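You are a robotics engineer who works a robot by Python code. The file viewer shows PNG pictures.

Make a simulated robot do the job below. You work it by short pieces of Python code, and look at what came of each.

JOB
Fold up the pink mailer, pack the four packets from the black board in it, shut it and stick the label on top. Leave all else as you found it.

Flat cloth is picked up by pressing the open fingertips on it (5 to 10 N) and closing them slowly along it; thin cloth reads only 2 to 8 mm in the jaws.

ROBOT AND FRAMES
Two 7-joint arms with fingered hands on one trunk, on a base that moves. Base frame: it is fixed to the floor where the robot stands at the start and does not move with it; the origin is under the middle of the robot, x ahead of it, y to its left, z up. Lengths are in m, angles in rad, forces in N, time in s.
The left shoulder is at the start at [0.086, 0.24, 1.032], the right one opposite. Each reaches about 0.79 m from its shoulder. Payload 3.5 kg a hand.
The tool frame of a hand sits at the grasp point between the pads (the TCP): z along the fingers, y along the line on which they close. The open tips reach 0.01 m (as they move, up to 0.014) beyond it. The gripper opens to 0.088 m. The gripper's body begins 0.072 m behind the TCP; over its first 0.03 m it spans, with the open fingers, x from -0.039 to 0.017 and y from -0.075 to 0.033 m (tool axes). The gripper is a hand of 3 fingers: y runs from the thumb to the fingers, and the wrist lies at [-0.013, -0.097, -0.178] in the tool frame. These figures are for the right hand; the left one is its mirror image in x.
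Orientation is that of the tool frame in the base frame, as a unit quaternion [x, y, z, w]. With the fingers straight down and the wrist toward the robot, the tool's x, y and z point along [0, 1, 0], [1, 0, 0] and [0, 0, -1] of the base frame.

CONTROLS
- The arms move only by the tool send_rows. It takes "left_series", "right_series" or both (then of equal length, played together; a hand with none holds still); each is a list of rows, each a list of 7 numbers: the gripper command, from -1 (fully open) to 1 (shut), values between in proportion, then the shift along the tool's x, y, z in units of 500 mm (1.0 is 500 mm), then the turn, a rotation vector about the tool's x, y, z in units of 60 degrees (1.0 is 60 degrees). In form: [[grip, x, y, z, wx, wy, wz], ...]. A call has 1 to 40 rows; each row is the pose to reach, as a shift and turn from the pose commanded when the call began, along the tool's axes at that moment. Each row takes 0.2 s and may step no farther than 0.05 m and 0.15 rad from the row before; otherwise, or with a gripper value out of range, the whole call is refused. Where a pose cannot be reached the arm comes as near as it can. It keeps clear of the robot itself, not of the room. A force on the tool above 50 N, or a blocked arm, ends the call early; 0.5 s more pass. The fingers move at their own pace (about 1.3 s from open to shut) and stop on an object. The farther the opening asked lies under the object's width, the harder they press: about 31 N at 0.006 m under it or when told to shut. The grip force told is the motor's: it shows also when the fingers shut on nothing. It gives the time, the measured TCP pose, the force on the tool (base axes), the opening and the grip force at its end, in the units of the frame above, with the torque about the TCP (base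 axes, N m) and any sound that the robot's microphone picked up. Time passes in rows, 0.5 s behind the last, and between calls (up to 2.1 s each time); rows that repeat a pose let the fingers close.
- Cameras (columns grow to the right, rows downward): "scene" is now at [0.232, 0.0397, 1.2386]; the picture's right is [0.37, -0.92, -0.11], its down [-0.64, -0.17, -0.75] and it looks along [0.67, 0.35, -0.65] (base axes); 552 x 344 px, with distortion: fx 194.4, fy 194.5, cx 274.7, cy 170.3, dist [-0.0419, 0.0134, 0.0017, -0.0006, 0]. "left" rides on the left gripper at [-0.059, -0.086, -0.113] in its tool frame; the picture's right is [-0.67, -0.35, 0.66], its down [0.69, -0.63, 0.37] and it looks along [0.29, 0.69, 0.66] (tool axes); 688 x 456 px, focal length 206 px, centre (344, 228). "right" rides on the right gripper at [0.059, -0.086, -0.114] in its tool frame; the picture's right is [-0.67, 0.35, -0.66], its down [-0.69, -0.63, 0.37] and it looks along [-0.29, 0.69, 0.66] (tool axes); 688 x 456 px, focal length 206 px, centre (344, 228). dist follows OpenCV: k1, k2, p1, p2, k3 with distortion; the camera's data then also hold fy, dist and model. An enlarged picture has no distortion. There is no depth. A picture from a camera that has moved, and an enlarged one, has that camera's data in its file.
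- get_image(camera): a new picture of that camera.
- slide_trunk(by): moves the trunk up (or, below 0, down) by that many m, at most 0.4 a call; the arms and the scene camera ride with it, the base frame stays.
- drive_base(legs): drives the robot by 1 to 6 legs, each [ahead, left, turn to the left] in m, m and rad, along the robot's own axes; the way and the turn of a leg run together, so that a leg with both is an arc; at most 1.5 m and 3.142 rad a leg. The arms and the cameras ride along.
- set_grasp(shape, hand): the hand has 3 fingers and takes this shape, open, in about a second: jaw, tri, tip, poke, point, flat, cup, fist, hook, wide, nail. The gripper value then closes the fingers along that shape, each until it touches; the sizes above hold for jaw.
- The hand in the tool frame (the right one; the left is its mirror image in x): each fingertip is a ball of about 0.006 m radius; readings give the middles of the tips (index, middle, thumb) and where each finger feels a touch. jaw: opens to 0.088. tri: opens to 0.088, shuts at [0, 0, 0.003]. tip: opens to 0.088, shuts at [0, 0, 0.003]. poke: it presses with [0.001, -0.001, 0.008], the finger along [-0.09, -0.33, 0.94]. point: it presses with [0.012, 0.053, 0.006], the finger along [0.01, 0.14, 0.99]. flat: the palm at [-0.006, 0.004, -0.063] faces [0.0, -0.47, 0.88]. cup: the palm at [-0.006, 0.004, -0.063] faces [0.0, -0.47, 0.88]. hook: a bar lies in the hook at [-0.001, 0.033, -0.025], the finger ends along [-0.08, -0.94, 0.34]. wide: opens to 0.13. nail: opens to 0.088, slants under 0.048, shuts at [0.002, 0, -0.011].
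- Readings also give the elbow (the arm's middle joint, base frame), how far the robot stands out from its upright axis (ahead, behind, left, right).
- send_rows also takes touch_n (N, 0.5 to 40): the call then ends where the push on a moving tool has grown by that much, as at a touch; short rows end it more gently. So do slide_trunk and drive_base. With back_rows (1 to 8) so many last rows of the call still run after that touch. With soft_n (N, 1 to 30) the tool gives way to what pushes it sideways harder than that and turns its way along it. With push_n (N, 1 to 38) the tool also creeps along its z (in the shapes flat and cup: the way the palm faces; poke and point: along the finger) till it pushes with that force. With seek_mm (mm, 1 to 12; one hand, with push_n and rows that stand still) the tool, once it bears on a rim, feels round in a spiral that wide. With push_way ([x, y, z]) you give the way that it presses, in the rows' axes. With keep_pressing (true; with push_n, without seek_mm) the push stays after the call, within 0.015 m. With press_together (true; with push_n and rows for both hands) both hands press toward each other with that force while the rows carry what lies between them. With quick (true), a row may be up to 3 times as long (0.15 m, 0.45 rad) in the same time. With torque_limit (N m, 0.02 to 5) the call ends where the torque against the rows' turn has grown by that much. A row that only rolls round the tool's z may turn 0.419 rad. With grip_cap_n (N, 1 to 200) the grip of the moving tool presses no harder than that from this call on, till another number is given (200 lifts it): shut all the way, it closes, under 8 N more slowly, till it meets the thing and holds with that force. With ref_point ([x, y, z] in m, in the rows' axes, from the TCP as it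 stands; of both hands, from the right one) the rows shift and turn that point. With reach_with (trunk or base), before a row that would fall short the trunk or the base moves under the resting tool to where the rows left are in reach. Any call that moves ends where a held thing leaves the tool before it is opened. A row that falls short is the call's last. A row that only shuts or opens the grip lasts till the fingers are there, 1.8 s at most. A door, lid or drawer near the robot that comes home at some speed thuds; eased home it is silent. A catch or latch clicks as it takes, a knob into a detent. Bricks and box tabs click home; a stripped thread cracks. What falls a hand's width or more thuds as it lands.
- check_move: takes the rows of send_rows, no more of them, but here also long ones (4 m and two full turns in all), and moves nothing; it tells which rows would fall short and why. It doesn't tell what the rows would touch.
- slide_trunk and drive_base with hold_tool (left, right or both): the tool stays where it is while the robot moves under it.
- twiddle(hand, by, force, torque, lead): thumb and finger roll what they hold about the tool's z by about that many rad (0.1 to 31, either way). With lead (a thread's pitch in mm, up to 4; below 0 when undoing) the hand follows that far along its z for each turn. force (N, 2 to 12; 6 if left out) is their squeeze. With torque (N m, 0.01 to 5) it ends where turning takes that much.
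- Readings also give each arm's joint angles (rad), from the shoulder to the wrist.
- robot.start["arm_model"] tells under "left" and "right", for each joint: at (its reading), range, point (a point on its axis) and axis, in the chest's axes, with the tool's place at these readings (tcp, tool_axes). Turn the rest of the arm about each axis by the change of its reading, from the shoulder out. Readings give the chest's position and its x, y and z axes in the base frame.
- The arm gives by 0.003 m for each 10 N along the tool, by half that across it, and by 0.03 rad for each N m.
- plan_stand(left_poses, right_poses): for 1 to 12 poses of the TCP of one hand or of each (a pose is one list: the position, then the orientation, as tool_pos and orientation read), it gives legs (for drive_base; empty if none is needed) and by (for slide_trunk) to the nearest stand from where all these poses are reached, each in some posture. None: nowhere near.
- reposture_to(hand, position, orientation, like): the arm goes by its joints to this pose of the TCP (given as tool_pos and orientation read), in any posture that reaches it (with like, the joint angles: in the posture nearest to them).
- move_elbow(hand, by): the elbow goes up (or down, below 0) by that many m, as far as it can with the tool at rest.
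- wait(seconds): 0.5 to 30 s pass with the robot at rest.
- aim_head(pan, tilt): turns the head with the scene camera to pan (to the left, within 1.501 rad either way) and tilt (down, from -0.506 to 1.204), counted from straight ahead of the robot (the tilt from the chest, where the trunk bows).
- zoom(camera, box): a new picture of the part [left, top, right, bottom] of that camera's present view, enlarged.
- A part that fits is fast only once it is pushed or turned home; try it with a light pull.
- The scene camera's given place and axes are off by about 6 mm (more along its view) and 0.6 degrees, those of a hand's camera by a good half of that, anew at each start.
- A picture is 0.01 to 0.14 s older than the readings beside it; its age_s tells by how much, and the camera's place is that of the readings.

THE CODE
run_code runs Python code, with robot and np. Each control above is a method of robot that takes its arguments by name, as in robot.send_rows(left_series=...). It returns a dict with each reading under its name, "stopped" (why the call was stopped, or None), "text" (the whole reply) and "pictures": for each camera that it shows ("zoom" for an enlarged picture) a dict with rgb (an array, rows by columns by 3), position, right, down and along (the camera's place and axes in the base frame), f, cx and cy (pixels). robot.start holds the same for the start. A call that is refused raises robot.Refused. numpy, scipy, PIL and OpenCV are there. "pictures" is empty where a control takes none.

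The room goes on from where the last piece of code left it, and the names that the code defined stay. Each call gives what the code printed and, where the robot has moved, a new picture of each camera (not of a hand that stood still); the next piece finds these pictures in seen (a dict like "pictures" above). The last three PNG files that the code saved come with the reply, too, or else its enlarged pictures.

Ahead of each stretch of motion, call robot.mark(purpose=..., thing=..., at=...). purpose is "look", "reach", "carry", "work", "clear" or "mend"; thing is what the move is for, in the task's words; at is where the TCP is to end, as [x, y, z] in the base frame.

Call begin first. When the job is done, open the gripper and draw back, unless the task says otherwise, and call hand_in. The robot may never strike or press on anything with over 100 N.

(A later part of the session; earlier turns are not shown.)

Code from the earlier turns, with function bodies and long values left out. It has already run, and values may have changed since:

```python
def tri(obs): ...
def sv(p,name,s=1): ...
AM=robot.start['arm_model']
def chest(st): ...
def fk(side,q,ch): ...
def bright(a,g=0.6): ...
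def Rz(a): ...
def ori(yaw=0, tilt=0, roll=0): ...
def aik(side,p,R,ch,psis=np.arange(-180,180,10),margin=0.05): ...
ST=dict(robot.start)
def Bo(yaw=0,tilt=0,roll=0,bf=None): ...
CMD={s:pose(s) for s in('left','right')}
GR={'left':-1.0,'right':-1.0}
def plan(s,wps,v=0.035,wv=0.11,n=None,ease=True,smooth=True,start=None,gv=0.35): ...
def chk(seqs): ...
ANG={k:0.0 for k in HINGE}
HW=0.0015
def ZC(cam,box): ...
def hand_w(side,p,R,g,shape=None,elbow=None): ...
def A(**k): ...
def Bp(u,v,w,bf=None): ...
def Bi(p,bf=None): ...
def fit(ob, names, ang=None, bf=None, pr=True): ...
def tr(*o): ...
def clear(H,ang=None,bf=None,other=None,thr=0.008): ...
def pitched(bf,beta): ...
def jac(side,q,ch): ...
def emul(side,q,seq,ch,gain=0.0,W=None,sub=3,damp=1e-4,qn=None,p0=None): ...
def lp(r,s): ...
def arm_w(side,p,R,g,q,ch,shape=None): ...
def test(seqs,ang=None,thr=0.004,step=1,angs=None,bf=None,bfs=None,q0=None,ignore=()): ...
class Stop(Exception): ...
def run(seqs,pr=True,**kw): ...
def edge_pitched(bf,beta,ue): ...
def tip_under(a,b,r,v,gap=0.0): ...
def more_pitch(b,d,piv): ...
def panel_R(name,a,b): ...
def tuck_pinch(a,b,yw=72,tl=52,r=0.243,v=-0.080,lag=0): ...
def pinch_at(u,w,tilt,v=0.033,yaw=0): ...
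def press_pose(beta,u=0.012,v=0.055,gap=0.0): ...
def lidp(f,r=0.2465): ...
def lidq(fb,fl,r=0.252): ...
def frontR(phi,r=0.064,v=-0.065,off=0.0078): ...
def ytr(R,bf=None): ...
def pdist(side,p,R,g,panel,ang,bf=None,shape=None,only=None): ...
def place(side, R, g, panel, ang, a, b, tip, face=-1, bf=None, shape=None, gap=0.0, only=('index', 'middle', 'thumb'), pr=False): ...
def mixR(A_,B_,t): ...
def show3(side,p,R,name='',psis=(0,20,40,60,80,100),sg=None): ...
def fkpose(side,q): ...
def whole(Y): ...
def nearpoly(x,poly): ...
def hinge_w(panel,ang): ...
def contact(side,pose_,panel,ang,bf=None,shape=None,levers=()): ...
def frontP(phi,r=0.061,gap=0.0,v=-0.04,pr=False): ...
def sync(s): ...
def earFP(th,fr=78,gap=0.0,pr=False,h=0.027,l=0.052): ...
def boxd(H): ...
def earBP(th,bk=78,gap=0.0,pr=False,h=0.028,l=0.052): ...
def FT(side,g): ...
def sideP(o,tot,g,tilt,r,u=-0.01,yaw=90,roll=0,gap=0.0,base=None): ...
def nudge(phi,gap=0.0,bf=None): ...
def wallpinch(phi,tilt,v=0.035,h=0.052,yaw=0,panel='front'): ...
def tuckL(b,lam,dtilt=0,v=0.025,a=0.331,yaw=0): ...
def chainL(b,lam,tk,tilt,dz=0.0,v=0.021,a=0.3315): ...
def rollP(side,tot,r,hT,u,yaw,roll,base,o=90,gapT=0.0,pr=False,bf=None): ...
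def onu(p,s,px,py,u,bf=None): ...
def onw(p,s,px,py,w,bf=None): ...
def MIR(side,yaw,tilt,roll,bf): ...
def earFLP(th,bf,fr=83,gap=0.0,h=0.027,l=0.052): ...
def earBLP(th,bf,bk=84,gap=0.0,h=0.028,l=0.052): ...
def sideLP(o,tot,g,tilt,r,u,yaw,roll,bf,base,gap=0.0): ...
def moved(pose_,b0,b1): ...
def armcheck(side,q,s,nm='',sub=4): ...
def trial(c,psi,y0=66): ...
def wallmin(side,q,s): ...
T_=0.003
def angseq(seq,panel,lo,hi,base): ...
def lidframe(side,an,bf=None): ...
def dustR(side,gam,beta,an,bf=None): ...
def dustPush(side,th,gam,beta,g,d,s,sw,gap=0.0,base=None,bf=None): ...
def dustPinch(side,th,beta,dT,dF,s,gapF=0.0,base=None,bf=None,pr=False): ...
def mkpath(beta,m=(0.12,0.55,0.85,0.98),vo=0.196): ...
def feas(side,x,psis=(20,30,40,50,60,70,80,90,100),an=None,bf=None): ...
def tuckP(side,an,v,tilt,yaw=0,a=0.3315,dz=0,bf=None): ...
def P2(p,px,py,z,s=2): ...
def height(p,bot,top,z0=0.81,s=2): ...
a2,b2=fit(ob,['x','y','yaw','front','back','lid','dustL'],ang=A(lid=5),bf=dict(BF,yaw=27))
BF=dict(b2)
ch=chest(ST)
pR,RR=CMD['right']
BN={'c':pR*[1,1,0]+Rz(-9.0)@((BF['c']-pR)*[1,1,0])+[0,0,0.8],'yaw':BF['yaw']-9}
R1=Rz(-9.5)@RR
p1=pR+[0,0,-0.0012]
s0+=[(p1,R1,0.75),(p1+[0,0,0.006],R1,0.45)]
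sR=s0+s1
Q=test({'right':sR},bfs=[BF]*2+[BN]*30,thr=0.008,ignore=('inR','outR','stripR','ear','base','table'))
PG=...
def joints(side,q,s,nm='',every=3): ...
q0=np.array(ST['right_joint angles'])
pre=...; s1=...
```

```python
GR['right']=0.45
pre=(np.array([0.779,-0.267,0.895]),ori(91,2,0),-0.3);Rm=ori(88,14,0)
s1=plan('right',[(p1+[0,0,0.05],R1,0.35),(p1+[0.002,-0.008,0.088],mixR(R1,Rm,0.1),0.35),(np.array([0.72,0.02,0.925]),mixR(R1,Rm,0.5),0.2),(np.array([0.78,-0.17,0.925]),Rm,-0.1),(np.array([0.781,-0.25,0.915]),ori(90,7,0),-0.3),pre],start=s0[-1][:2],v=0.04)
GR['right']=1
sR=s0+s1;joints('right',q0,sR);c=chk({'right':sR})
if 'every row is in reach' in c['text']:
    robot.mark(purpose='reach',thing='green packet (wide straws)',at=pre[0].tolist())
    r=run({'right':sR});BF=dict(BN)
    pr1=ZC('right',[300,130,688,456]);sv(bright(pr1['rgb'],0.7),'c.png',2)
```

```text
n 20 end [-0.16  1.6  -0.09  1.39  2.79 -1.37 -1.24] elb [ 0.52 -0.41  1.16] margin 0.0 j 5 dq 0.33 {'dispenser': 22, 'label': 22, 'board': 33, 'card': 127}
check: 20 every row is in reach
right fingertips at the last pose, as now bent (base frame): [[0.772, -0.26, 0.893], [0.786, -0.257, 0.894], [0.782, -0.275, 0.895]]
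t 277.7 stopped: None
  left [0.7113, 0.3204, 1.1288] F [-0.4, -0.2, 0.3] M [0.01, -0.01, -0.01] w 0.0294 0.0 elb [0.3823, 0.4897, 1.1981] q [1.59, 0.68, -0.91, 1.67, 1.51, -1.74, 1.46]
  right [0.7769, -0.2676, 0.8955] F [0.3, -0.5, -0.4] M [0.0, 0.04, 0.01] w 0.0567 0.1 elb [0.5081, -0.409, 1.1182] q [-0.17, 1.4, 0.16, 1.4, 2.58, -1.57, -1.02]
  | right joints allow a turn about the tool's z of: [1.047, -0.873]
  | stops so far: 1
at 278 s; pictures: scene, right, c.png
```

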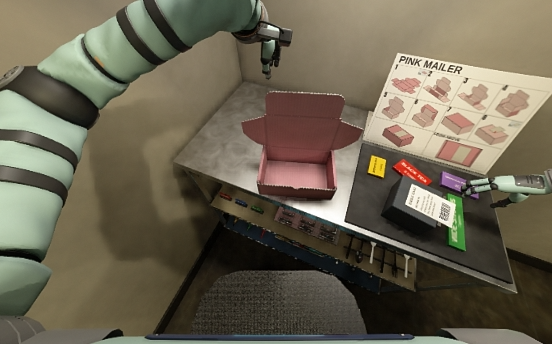

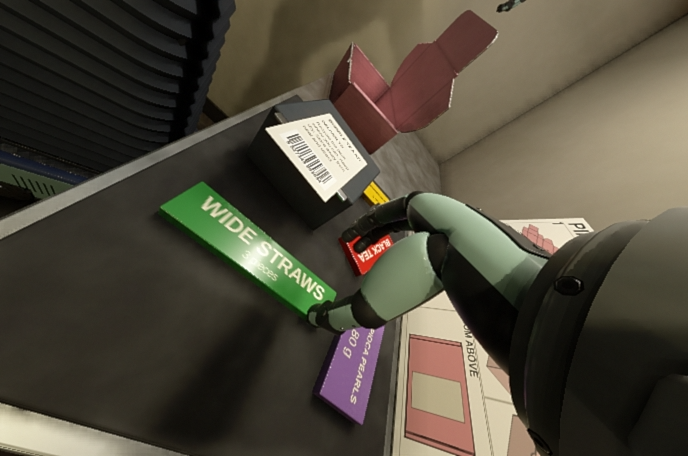

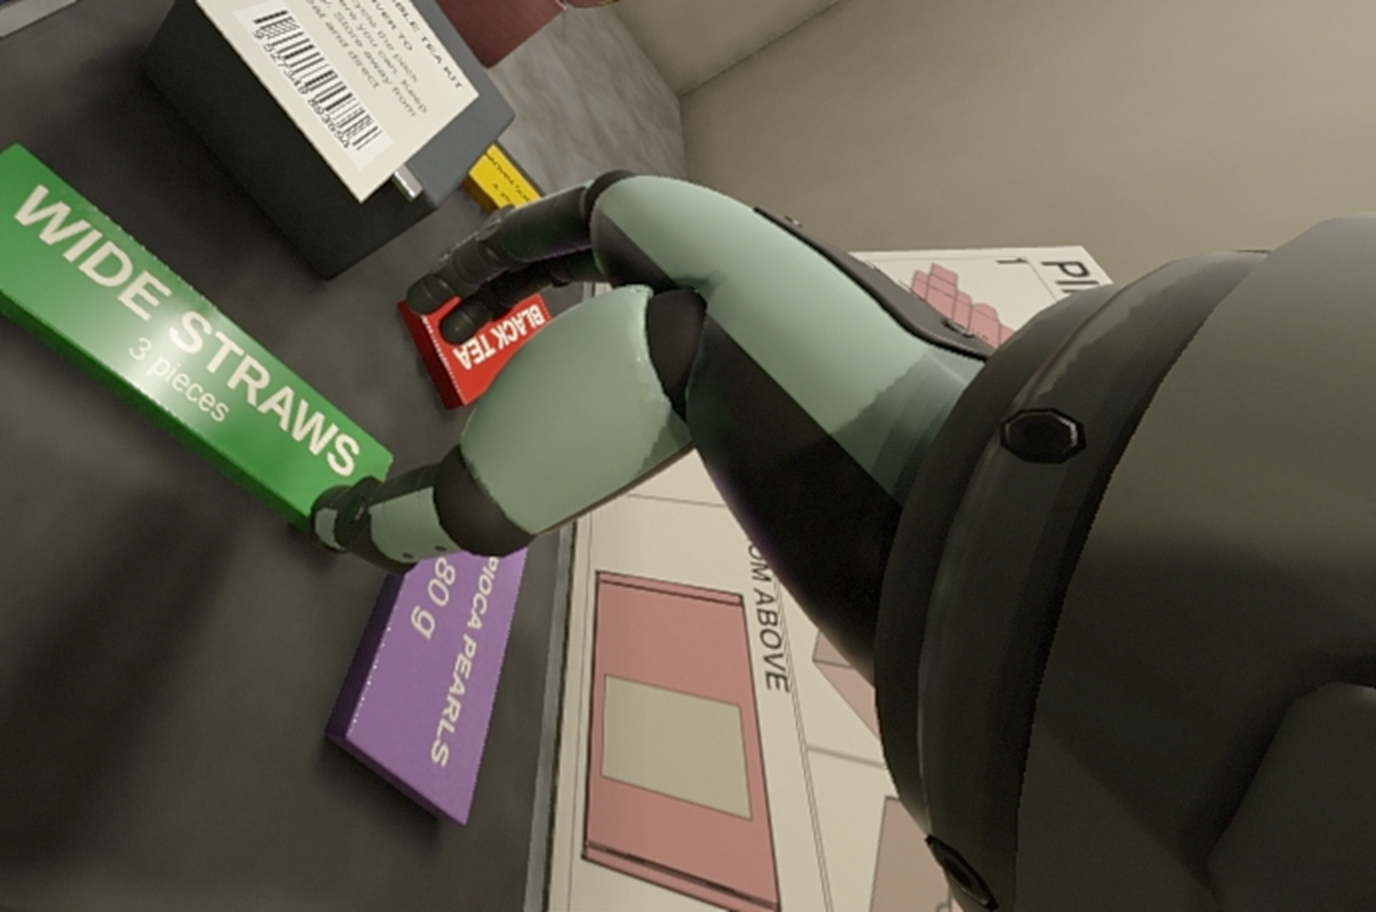

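```python
qa=ZC('scene',[355,145,505,260]); sv(bright(qa['rgb'],0.7),'a.png',2)
qb=ZC('right',[150,90,400,345]); sv(bright(qb['rgb'],0.6),'b.png',2)
qc=ZC('right',[290,215,430,440]); sv(bright(qc['rgb'],0.6),'c.png',2)
```

```text
at 278 s; pictures: a.png, b.png, c.png
```

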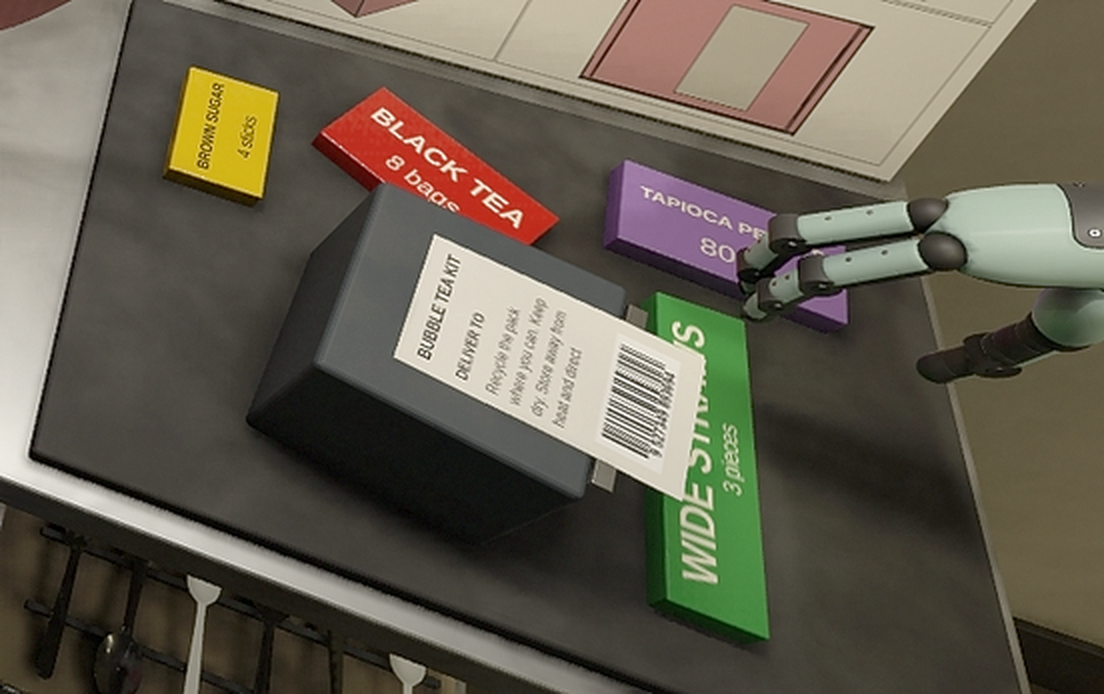

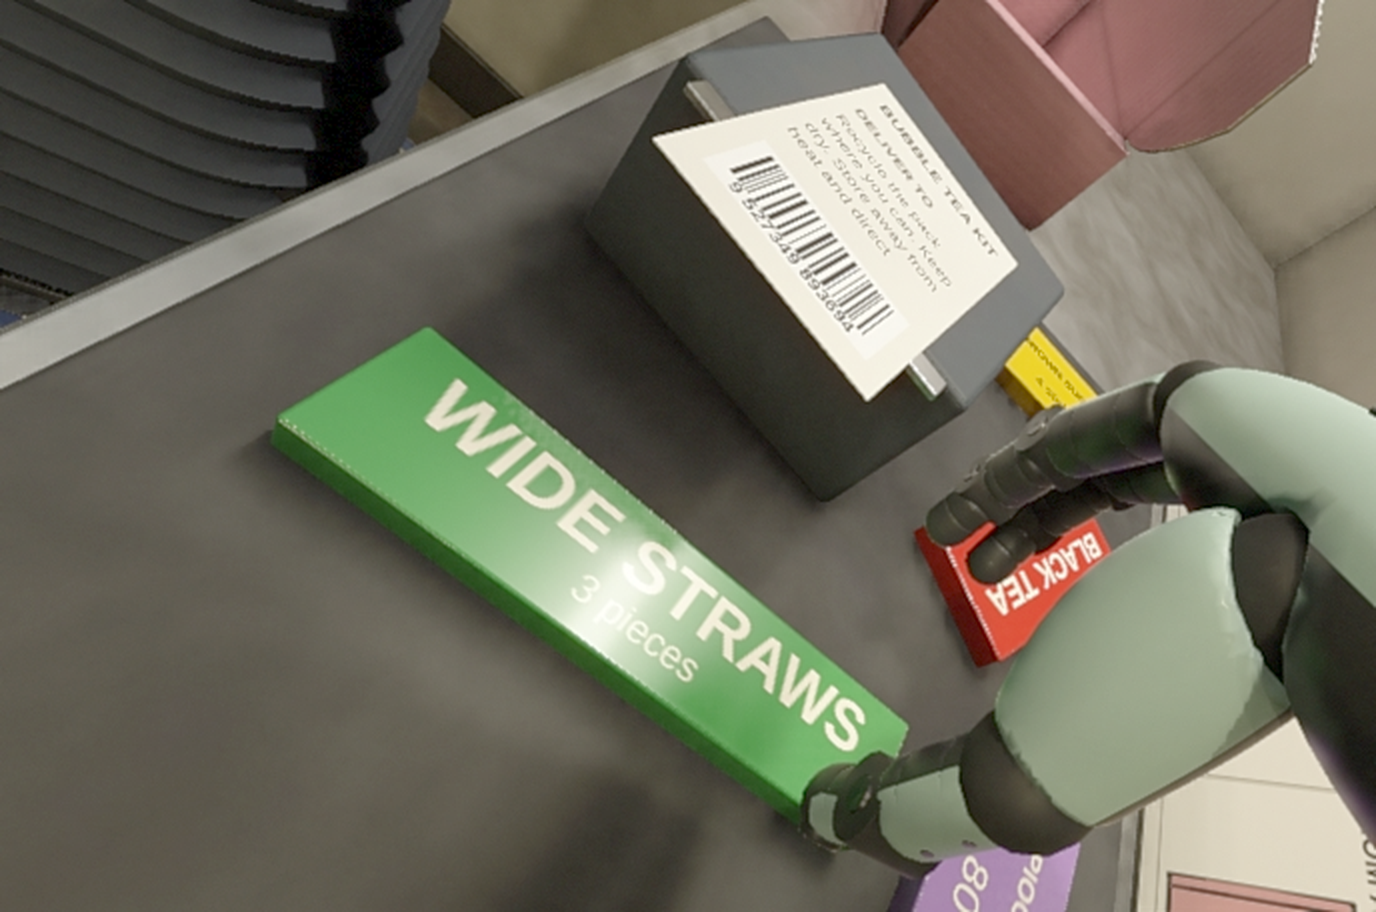

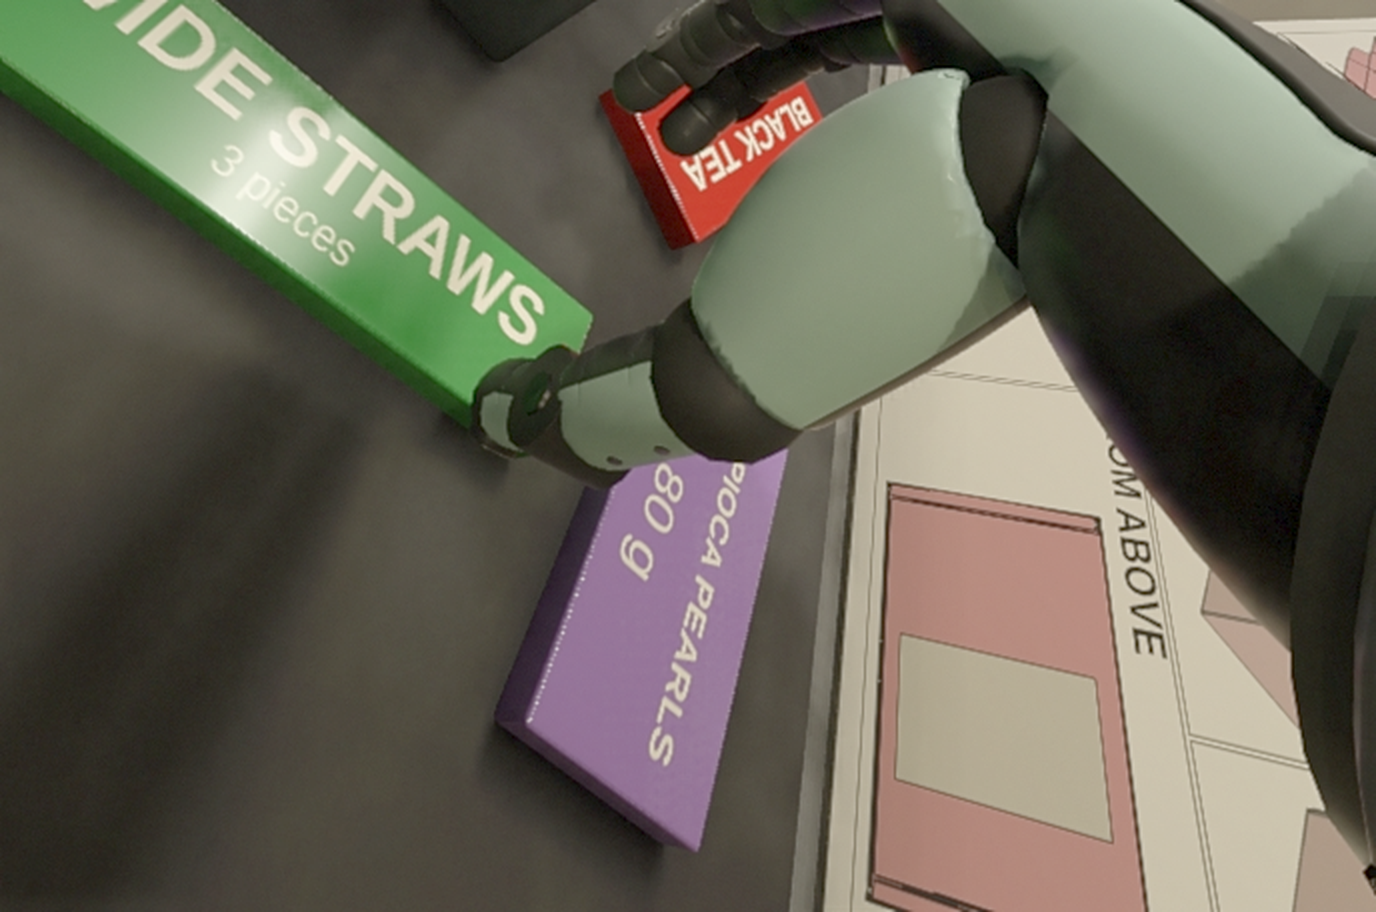

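```python
def T2(*o): 
    X,e=tri([(p,(px+.5)/2-.5,(py+.5)/2-.5) for p,px,py in o]);return X
def show(nm,*o):
    X,e=tri([(p,(px+.5)/2-.5,(py+.5)/2-.5) for p,px,py in o]);print(nm,X.round(4),e);return X
g1=show('green near-left top',(qa,666,598),(qb,429,327))
g2=show('green near-right top',(qa,769,639),(qb,278,418))
g3=show('green far-left top',(qa,658,293),(qb,909,724))
g2b=show('green near-right bottom',(qa,752,644),(qb,272,442))
L1=show('label near barcode',(qa,683,498),(qb,652,137));L2=show('label far barcode',(qa,704,353),(qb,867,401));L3=show('label near title',(qa,394,358),(qb,885,84));L4=show('label far title',(qa,434,235),(qb,1017,264))
show('purple near-right top',(qa,848,322),(qc,527,723));show('purple near-right bottom',(qa,832,333),(qc,497,716))
show('red far-right top',(qa,558,218),(qc,694,243))
show('board near-left',(qa,29,456),(qb,767,17))
show('disp top near-right',(qa,582,495),(qb,690,55));show('disp top far-left',(qa,381,182),(qb,1064,294));show('disp top near-left',(qa,314,364),(qb,878,33))
show('bar near',(qa,612,490),(qb,686,88));show('bar far',(qa,648,312),(qb,935,397))
print(np.linalg.norm(L1-L2),np.linalg.norm(L1-L3),np.linalg.norm(L2-L4),np.linalg.norm(L3-L4))
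```

```text
green near-left top [ 0.6571 -0.2434  0.8267] [0.0005, 0.0005]
green near-right top [ 0.6589 -0.2829  0.8269] [0.0007, 0.0007]
green far-left top [ 0.8252 -0.2363  0.828 ] [0.0006, 0.0006]
green near-right bottom [ 0.6592 -0.2835  0.8168] [0.0008, 0.0008]
label near barcode [ 0.6656 -0.2079  0.8898] [0.0004, 0.0004]
label far barcode [ 0.7421 -0.2154  0.8894] [0.0012, 0.0012]
label near title [ 0.6776 -0.0944  0.8896] [0.0008, 0.0008]
label far title [ 0.7529 -0.1026  0.8897] [0.0004, 0.0004]
purple near-right top [ 0.8504 -0.3212  0.8284] [0.0001, 0.0001]
purple near-right bottom [ 0.8491 -0.3214  0.8188] [0.0002, 0.0002]
red far-right top [ 0.8518 -0.1887  0.8259] [0.0004, 0.0004]
board near-left [0.5966 0.0241 0.8102] [0.0018, 0.0018]
disp top near-right [ 0.6494 -0.172   0.8882] [0.0004, 0.0004]
disp top far-left [ 0.7771 -0.0778  0.8856] [0.0006, 0.0006]
disp top near-left [ 0.66   -0.0647  0.8866] [0.0008, 0.0008]
bar near [ 0.657  -0.1829  0.8883] [0.0, 0.0]
bar far [ 0.7553 -0.1934  0.8888] [0.0, 0.0]
0.07692743318735916 0.11412098219209282 0.11327510800506305 0.07574551560867918
at 278 s; pictures: none, as the robot has not moved
```

```python
LAB=np.array([L1,L2,L4,L3])
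BF={'c':np.array([0.672,0.214,0.8]),'yaw':23.0}
pa=ZC('scene',[230,85,375,210]); sv(bright(pa['rgb'],0.7),'a.png',2)
pb=ZC('left',[380,100,688,456]); sv(bright(pb['rgb'],0.7),'b.png',2)
pc=ZC('right',[320,0,510,160]); sv(bright(pc['rgb'],0.7),'c.png',2)
```

```text
at 278 s; pictures: a.png, b.png, c.png
```

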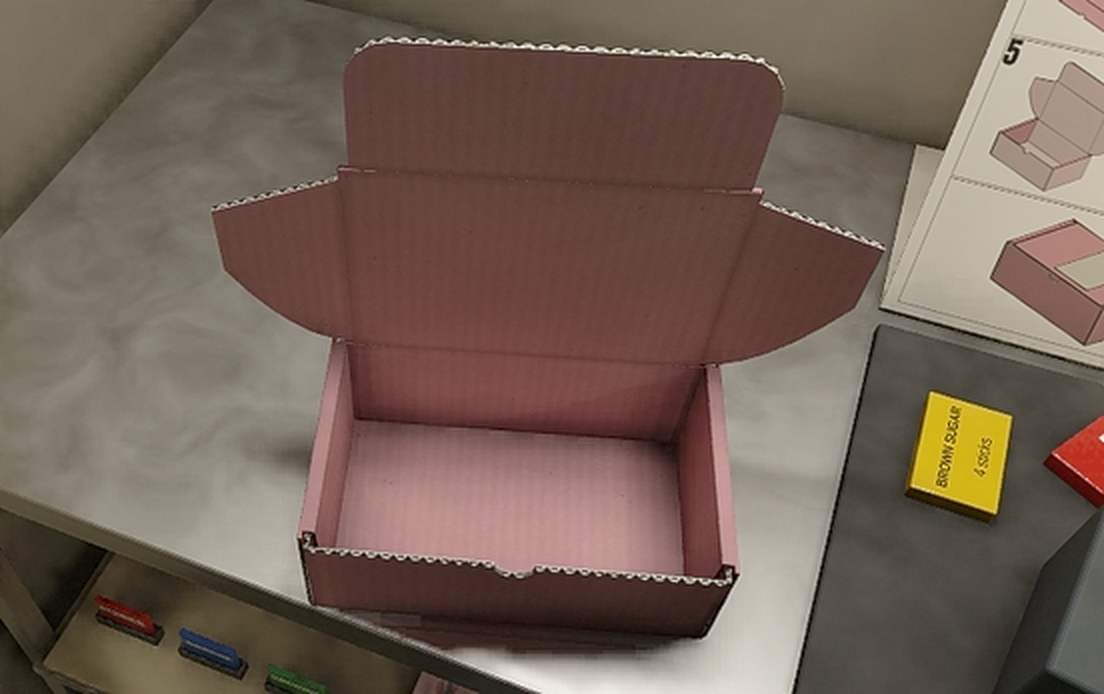

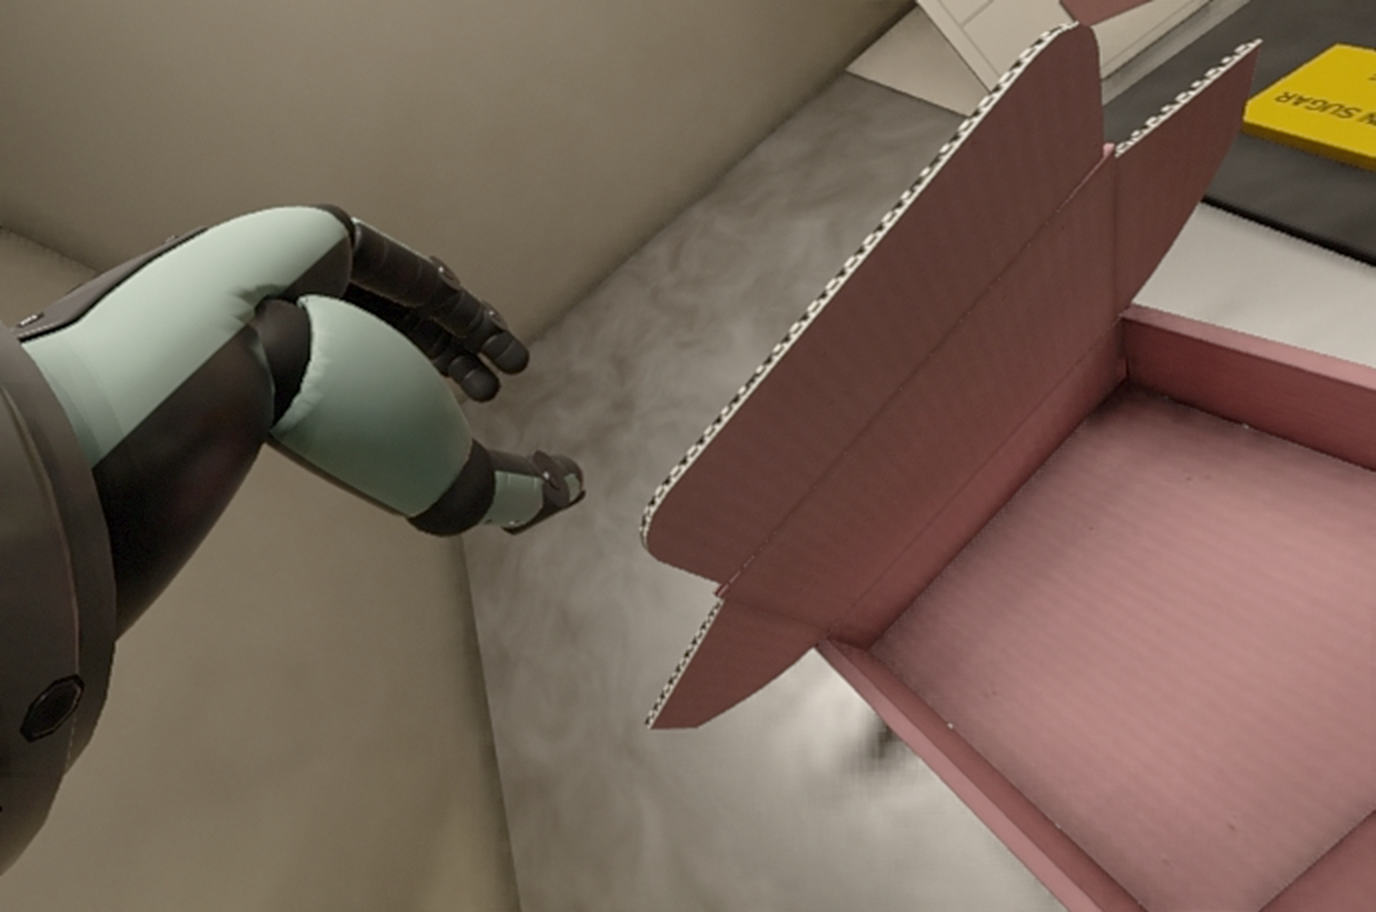

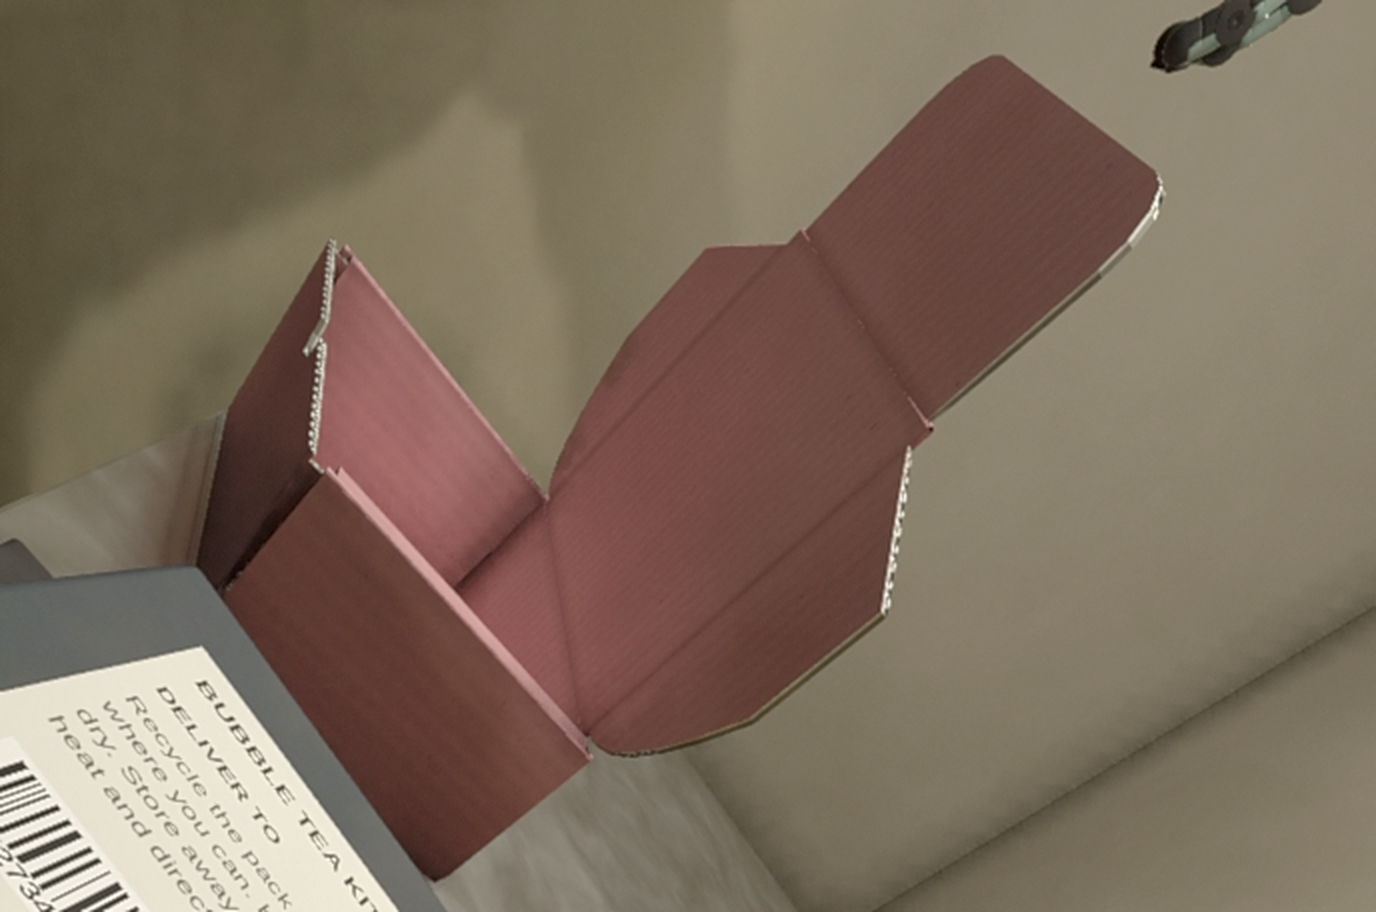

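```python
ob=[(pa,2,'front',-0.147,0.1095,HW,307,549),(pa,2,'front',-0.147,-0.1095,HW,733,582),(pa,2,'front',-0.1365,0,HW,514,574),(pa,2,'lid',0.28,-0.102,T_,760,192),(pa,2,'lid',0.28,0.102,T_,340,170),(pa,2,'dustL',0.25,0.1705,T_,213,213),(pa,2,'dustR',0.25,-0.1705,T_,884,250),(pa,2,'base',-0.0705,0.1135,0,312,604),(pa,2,'base',-0.0705,-0.1135,0,705,637),(pa,2,'outL',0.0705,0.191,0,332,339),(pa,2,'outR',0.0705,-0.191,0,720,366),
(pb,2,'dustL',0.25,0.1705,T_,652,728),(pb,2,'lid',0.28,-0.102,T_,1110,150),(pb,2,'lid',0.28,0.102,T_,720,597),(pb,2,'dustR',0.25,-0.1705,T_,1260,45),(pb,2,'outL',0.0705,0.191,0,816,647),
(pc,2,'front',-0.147,0.1095,HW,332,240),(pc,2,'front',-0.147,-0.1095,HW,313,461),(pc,2,'outR',0.0705,-0.191,0,590,758),(pc,2,'outR',-0.0705,-0.191,0,329,472),(pc,2,'lid',0.28,-0.102,T_,928,428),(pc,2,'lid',0.28,0.102,T_,803,232),(pc,2,'dustR',0.25,-0.1705,T_,883,611),(pc,2,'dustL',0.25,0.1705,T_,708,247)]
a2,b2=fit(ob,['x','y','z','yaw','front','back','lid','dustL','dustR'],ang=A(lid=3))
BF=dict(b2);BF['c']=np.r_[b2['c'][:2],0.8];ANG.update({k:float(a2[k]) for k in('front','back','lid')})
print('inner walls',[Bi(P2(pa,*q,0.803)).round(4) for q in[(355,418),(337,548),(678,447),(683,573)]],[Bi(P2(pb,*q,0.803)).round(4) for q in[(1126,378),(1376,470)]])
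print('strips',[Bi(P2(pa,*q,0.8815)).round(4) for q in[(346,343),(315,535),(706,368),(722,566),(300,533),(738,574)]])
```

```text
{'front': 85.9, 'back': 91.3, 'lid': -0.6, 'dustL': 0.4, 'dustR': 2.1} {'c': array([0.6657, 0.2126, 0.8008]), 'yaw': np.float64(23.0747)} res mm [0.7 1.7 1.3 0.5 0.5 1.5 0.7 3.5 2.  1.4 3.  0.5 1.5 1.2 1.9 2.5 1.9 1.6 0.6 1.7 4.6 3.8 2.4 1.5]
inner walls [array([0.0709, 0.1044, 0.003 ]), array([-0.0288,  0.1042,  0.003 ]), array([ 0.0647, -0.1065,  0.003 ]), array([-0.0285, -0.1041,  0.003 ])] [array([ 0.068 , -0.1072,  0.003 ]), array([-0.0126, -0.1052,  0.003 ])]
strips [array([0.0673, 0.106 , 0.0815]), array([-0.067 ,  0.1067,  0.0815]), array([ 0.0652, -0.1065,  0.0815]), array([-0.0678, -0.105 ,  0.0815]), array([-0.0665,  0.1148,  0.0815]), array([-0.0719, -0.1128,  0.0815])]
at 278 s; pictures: none, as the robot has not moved
```

```python
ch=chest(ST)
gc=np.array([0.742,-0.2596,0]);gy=2.4
pg_=np.array([0.777,-0.2581,0.8235]);Rg=ori(90+gy,0,0)
s=plan('right',[(pg_+[0.001,-0.004,0.045],Rg,-0.22),(pg_+[0,0,0.012],Rg,-0.22),(pg_,Rg,-0.22)],v=0.025)
s+=[(pg_,Rg,0.3)]
print(len(s));joints('right',np.array(ST['right_joint angles']),s)
robot.mark(purpose='reach',thing='green packet (wide straws)',at=pg_.tolist())
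r=run({'right':s},grip_cap_n=22)
print(ST['right_fingertips'])
```

```text
6
 n 6 end [-0.03  1.26 -0.01  1.33  2.41 -1.52 -1.1 ] elb [ 0.52 -0.4   1.07] margin 0.31 j 5 dq 0.06 {'dispenser': 22, 'label': 17, 'board': -6, 'card': 125}
t 280.6 stopped: None
  left [0.7116, 0.3204, 1.1287] F [0.4, 0.7, 0.0] M [0.01, 0.05, 0.06] w 0.0294 0.2 elb [0.3823, 0.4897, 1.1981] q [1.59, 0.68, -0.91, 1.67, 1.51, -1.74, 1.46]
  right [0.7772, -0.2598, 0.8245] F [1.0, 0.1, 0.0] M [0.01, 0.0, 0.0] w 0.032 17.5 elb [0.5159, -0.3971, 1.0739] q [-0.05, 1.26, 0.02, 1.34, 2.41, -1.52, -1.1]
  | right_touch: [[0.0046, 0.0196, 0.0031], [-0.0086, 0.0197, 0.0022], [0.0001, -0.0191, 0.0014]]
  | right joints allow a turn about the tool's z of: [0.873, -3.142]
  | stops so far: 1
[[0.0051, 0.0232, 0.0029], [-0.0094, 0.023, 0.0031], [-0.0001, -0.023, 0.0022]]
at 281 s; pictures: scene, right
```

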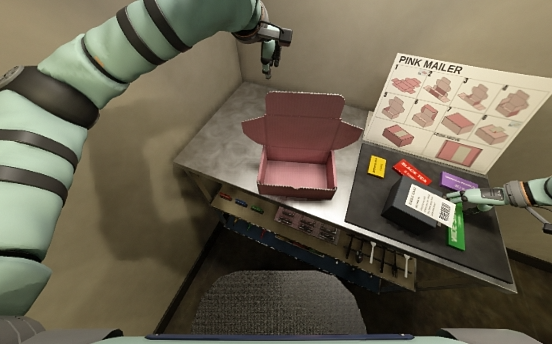

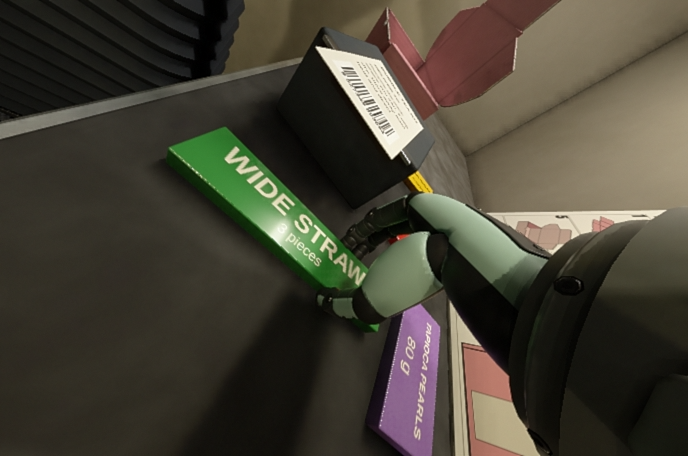

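```python
def pk_pts(p,R,off,Lh,Wh,zb=0.0125,zt=-0.003):
    # packet outline in the tool frame: long side along x
    xs=np.linspace(-Lh,Lh,9)+off;P=np.array([[x,y,z] for x in xs for y in(-Wh,Wh) for z in(zb,zt)])
    return ['packet']*len(P),p+P@R.T,np.zeros(len(P))+0.0005
def pk_check(s,off,Lh,Wh,skip=0,an=None):
    w={}
    for i,x in enumerate(s):
        if i<skip: continue
        for H in(pk_pts(x[0],x[1],off,Lh,Wh),hand_w('right',*x)):
            for k,d in clear(H,an or ANG,thr=0.012).items():
                if d<w.get(k,(99,))[0] and not k.endswith(('board','table')): w[k]=(d,i)
    print('  near',w)
Rp=Bo(0,0,0);pp=Bp(0.003,-0.035,0.0155)
p0,R0=CMD['right']
s=plan('right',[(p0+[0,-0.002,0.03],R0,0.4),(p0+[-0.003,0.0,0.085],mixR(R0,Rp,0.03),0.4),(np.array([0.745,-0.15,0.935]),mixR(R0,Rp,0.25),0.4),(np.array([0.685,0.04,0.935]),mixR(R0,Rp,0.72),0.4),(Bp(-0.008,-0.045,0.112),mixR(R0,Rp,0.98),0.4),(Bp(-0.002,-0.035,0.075),Rp,0.4),(Bp(0.003,-0.035,0.03),Rp,0.4),(pp,Rp,0.4)],v=0.036)
pk_check(s,0.035,0.084,0.02);joints('right',np.array(ST['right_joint angles']),s);test({'right':s},thr=0.0);chk({'right':s});
```

```text
near {'packet-base': (0, 18), 'index2-base': (4, 18), 'middle2-base': (4, 18), 'thumb2-base': (4, 18)}
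 n 19 end [ 0.83  0.64 -1.04  1.9   0.87 -1.8   1.91] elb [ 0.63 -0.15  0.99] margin 0.13 j 4 dq 0.47 {'dispenser': 29, 'label': 19, 'board': 0, 'card': 126}
near: {'r:index2-board': (1, 0), 'r:middle2-board': (0, 0), 'r:thumb2-board': (1, 0)}
  right n 19 end q [ 0.84  0.64 -1.05  1.91  0.87 -1.81  1.93] elbow [ 0.63 -0.15  0.99] limit margin 0.12 j 4 max dq 0.49 elb zmin 0.99
check: 19 every row is in reach
right fingertips at the last pose, as now bent (base frame): [[0.7, 0.195, 0.813], [0.706, 0.182, 0.813], [0.66, 0.172, 0.814]]
at 281 s; pictures: scene
```

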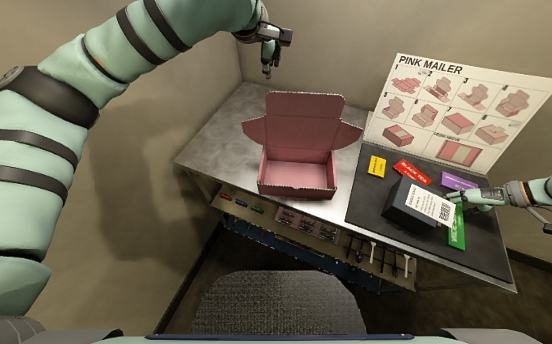

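```python
for i in(10,12,14,16,18):
    x=s[i];print(i,x[0].round(3),[(a,boxd(arm_w('right',*x,q,ch))['dispenser'],round(e[2],2)) for a,q,e in aik('right',x[0],x[1],ch,(30,40,45,50,55,60,70,80),margin=0.0) if q[5]<0])
Q=emul('right',ST['right_joint angles'],s,ch)
for x,q in zip(s,Q): print(x[0].round(3),q.round(2),fk('right',q,ch)[2][3].round(2))
```

```text
10 [0.69  0.01  0.935] [(30, 52, np.float64(0.92)), (40, 67, np.float64(0.94)), (45, 69, np.float64(0.96)), (50, 69, np.float64(0.97)), (55, 69, np.float64(0.99)), (60, 69, np.float64(1.01)), (70, 69, np.float64(1.05)), (80, 69, np.float64(1.09))]
12 [0.681 0.084 0.933] [(30, 24, np.float64(0.92)), (40, 18, np.float64(0.94)), (45, 27, np.float64(0.96)), (50, 42, np.float64(0.97)), (55, 60, np.float64(0.99)), (60, 80, np.float64(1.01)), (70, 118, np.float64(1.05)), (80, 136, np.float64(1.09))]
14 [0.676 0.158 0.918] [(30, 23, np.float64(0.93)), (40, 11, np.float64(0.95)), (45, 17, np.float64(0.96)), (50, 30, np.float64(0.98)), (55, 47, np.float64(0.99)), (60, 65, np.float64(1.01)), (70, 106, np.float64(1.05)), (80, 149, np.float64(1.09))]
16 [0.679 0.181 0.86 ] [(30, 37, np.float64(0.91)), (40, 12, np.float64(0.94)), (45, 8, np.float64(0.95)), (50, 13, np.float64(0.96)), (55, 25, np.float64(0.98)), (60, 42, np.float64(0.99)), (70, 79, np.float64(1.03)), (80, 116, np.float64(1.06))]
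18 [0.682 0.182 0.816] [(30, 46, np.float64(0.91)), (40, 19, np.float64(0.93)), (45, 9, np.float64(0.94)), (50, 6, np.float64(0.95)), (55, 12, np.float64(0.96)), (60, 24, np.float64(0.98)), (70, 58, np.float64(1.01)), (80, 86, np.float64(1.04))]
[ 0.777 -0.259  0.835] [-0.04  1.28  0.02  1.35  2.42 -1.53 -1.07] [ 0.52 -0.4   1.08]
[ 0.777 -0.26   0.87 ] [-0.1   1.36  0.08  1.4   2.49 -1.54 -1.02] [ 0.51 -0.41  1.1 ]
[ 0.774 -0.258  0.906] [-0.18  1.43  0.17  1.47  2.54 -1.53 -0.96] [ 0.51 -0.41  1.13]
[ 0.769 -0.243  0.92 ] [-0.27  1.46  0.25  1.57  2.51 -1.42 -0.87] [ 0.5  -0.42  1.14]
[ 0.759 -0.205  0.93 ] [-0.33  1.49  0.28  1.73  2.4  -1.25 -0.72] [ 0.5  -0.42  1.15]
[ 0.748 -0.162  0.935] [-0.33  1.54  0.25  1.88  2.26 -1.07 -0.54] [ 0.51 -0.42  1.16]
[ 0.738 -0.127  0.935] [-0.3   1.62  0.18  2.01  2.1  -0.88 -0.33] [ 0.52 -0.41  1.18]
[ 0.725 -0.093  0.935] [-0.18  1.74 -0.    2.13  1.86 -0.69 -0.02] [ 0.53 -0.4   1.21]
[ 0.712 -0.059  0.935] [ 0.1   1.68 -0.23  2.25  1.54 -0.78  0.46] [ 0.55 -0.39  1.19]
[ 0.7   -0.025  0.935] [ 0.29  1.53 -0.35  2.33  1.36 -1.04  0.84] [ 0.57 -0.38  1.15]
[0.69  0.01  0.935] [ 0.46  1.37 -0.47  2.38  1.28 -1.31  1.14] [ 0.59 -0.35  1.11]
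[0.685 0.045 0.935] [ 0.62  1.22 -0.59  2.38  1.25 -1.57  1.41] [ 0.61 -0.32  1.08]
[0.681 0.084 0.933] [ 0.75  1.05 -0.71  2.34  1.24 -1.78  1.63] [ 0.63 -0.27  1.06]
[0.678 0.125 0.927] [ 0.86  0.89 -0.81  2.25  1.23 -1.95  1.82] [ 0.65 -0.21  1.04]
[0.676 0.158 0.918] [ 0.92  0.76 -0.88  2.15  1.22 -2.07  1.97] [ 0.65 -0.17  1.03]
[0.676 0.175 0.898] [ 0.92  0.69 -0.92  2.07  1.16 -2.08  2.02] [ 0.65 -0.15  1.02]
[0.679 0.181 0.86 ] [ 0.88  0.66 -0.97  1.99  1.02 -1.96  1.97] [ 0.64 -0.15  1.  ]
[0.682 0.182 0.827] [ 0.85  0.64 -1.02  1.92  0.9  -1.84  1.92] [ 0.63 -0.15  0.99]
[0.682 0.182 0.816] [ 0.83  0.64 -1.04  1.9   0.87 -1.8   1.91] [ 0.63 -0.15  0.99]
at 281 s; pictures: none, as the robot has not moved
```

```python
s=plan('right',[(p0+[0,-0.002,0.03],R0,0.4),(p0+[-0.003,0.0,0.085],mixR(R0,Rp,0.03),0.4),(np.array([0.755,-0.15,0.937]),mixR(R0,Rp,0.25),0.4),(np.array([0.70,0.04,0.937]),mixR(R0,Rp,0.72),0.4),(Bp(-0.006,-0.045,0.112),mixR(R0,Rp,0.98),0.4),(Bp(-0.001,-0.035,0.075),Rp,0.4),(Bp(0.003,-0.035,0.024),Rp,0.4)],v=0.032,wv=0.1)
pk_check(s,0.035,0.084,0.02);joints('right',np.array(ST['right_joint angles']),s)
robot.mark(purpose='carry',thing='green packet (wide straws)',at=pp.tolist())
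r=run({'right':s})
pa=ZC('scene',[240,120,360,215]); sv(bright(pa['rgb'],0.7),'a.png',2)
pc=ZC('right',[150,60,500,400]); sv(bright(pc['rgb'],0.6),'c.png',2)
```

```text
near {'packet-base': (8, 20), 'middle2-base': (12, 20)}
 n 21 end [ 0.85  0.65 -1.04  1.91  0.9  -1.83  1.93] elb [ 0.63 -0.15  0.99] margin 0.18 j 4 dq 0.39 {'dispenser': 29, 'label': 19, 'board': 0, 'card': 126}
t 285.2 stopped: None
  left [0.7112, 0.3212, 1.1287] F [-0.5, 0.3, -0.4] M [0.01, -0.01, 0.01] w 0.0294 0.0 elb [0.3818, 0.4935, 1.1996] q [1.59, 0.68, -0.92, 1.67, 1.52, -1.74, 1.47]
  right [0.6811, 0.1831, 0.8244] F [-1.0, 1.3, -0.2] M [-0.04, 0.01, 0.02] w 0.0299 18.6 elb [0.629, -0.153, 0.9973] q [0.85, 0.65, -1.04, 1.94, 0.9, -1.85, 1.95]
  | right_touch: [[0.0046, 0.0188, 0.003], [-0.0102, 0.0188, 0.0039], [0.0001, -0.0205, 0.0031]]
  | right joints allow a turn about the tool's z of: [1.047, -5.411]
  | stops so far: 1
at 285 s; pictures: scene, right, a.png, c.png
```

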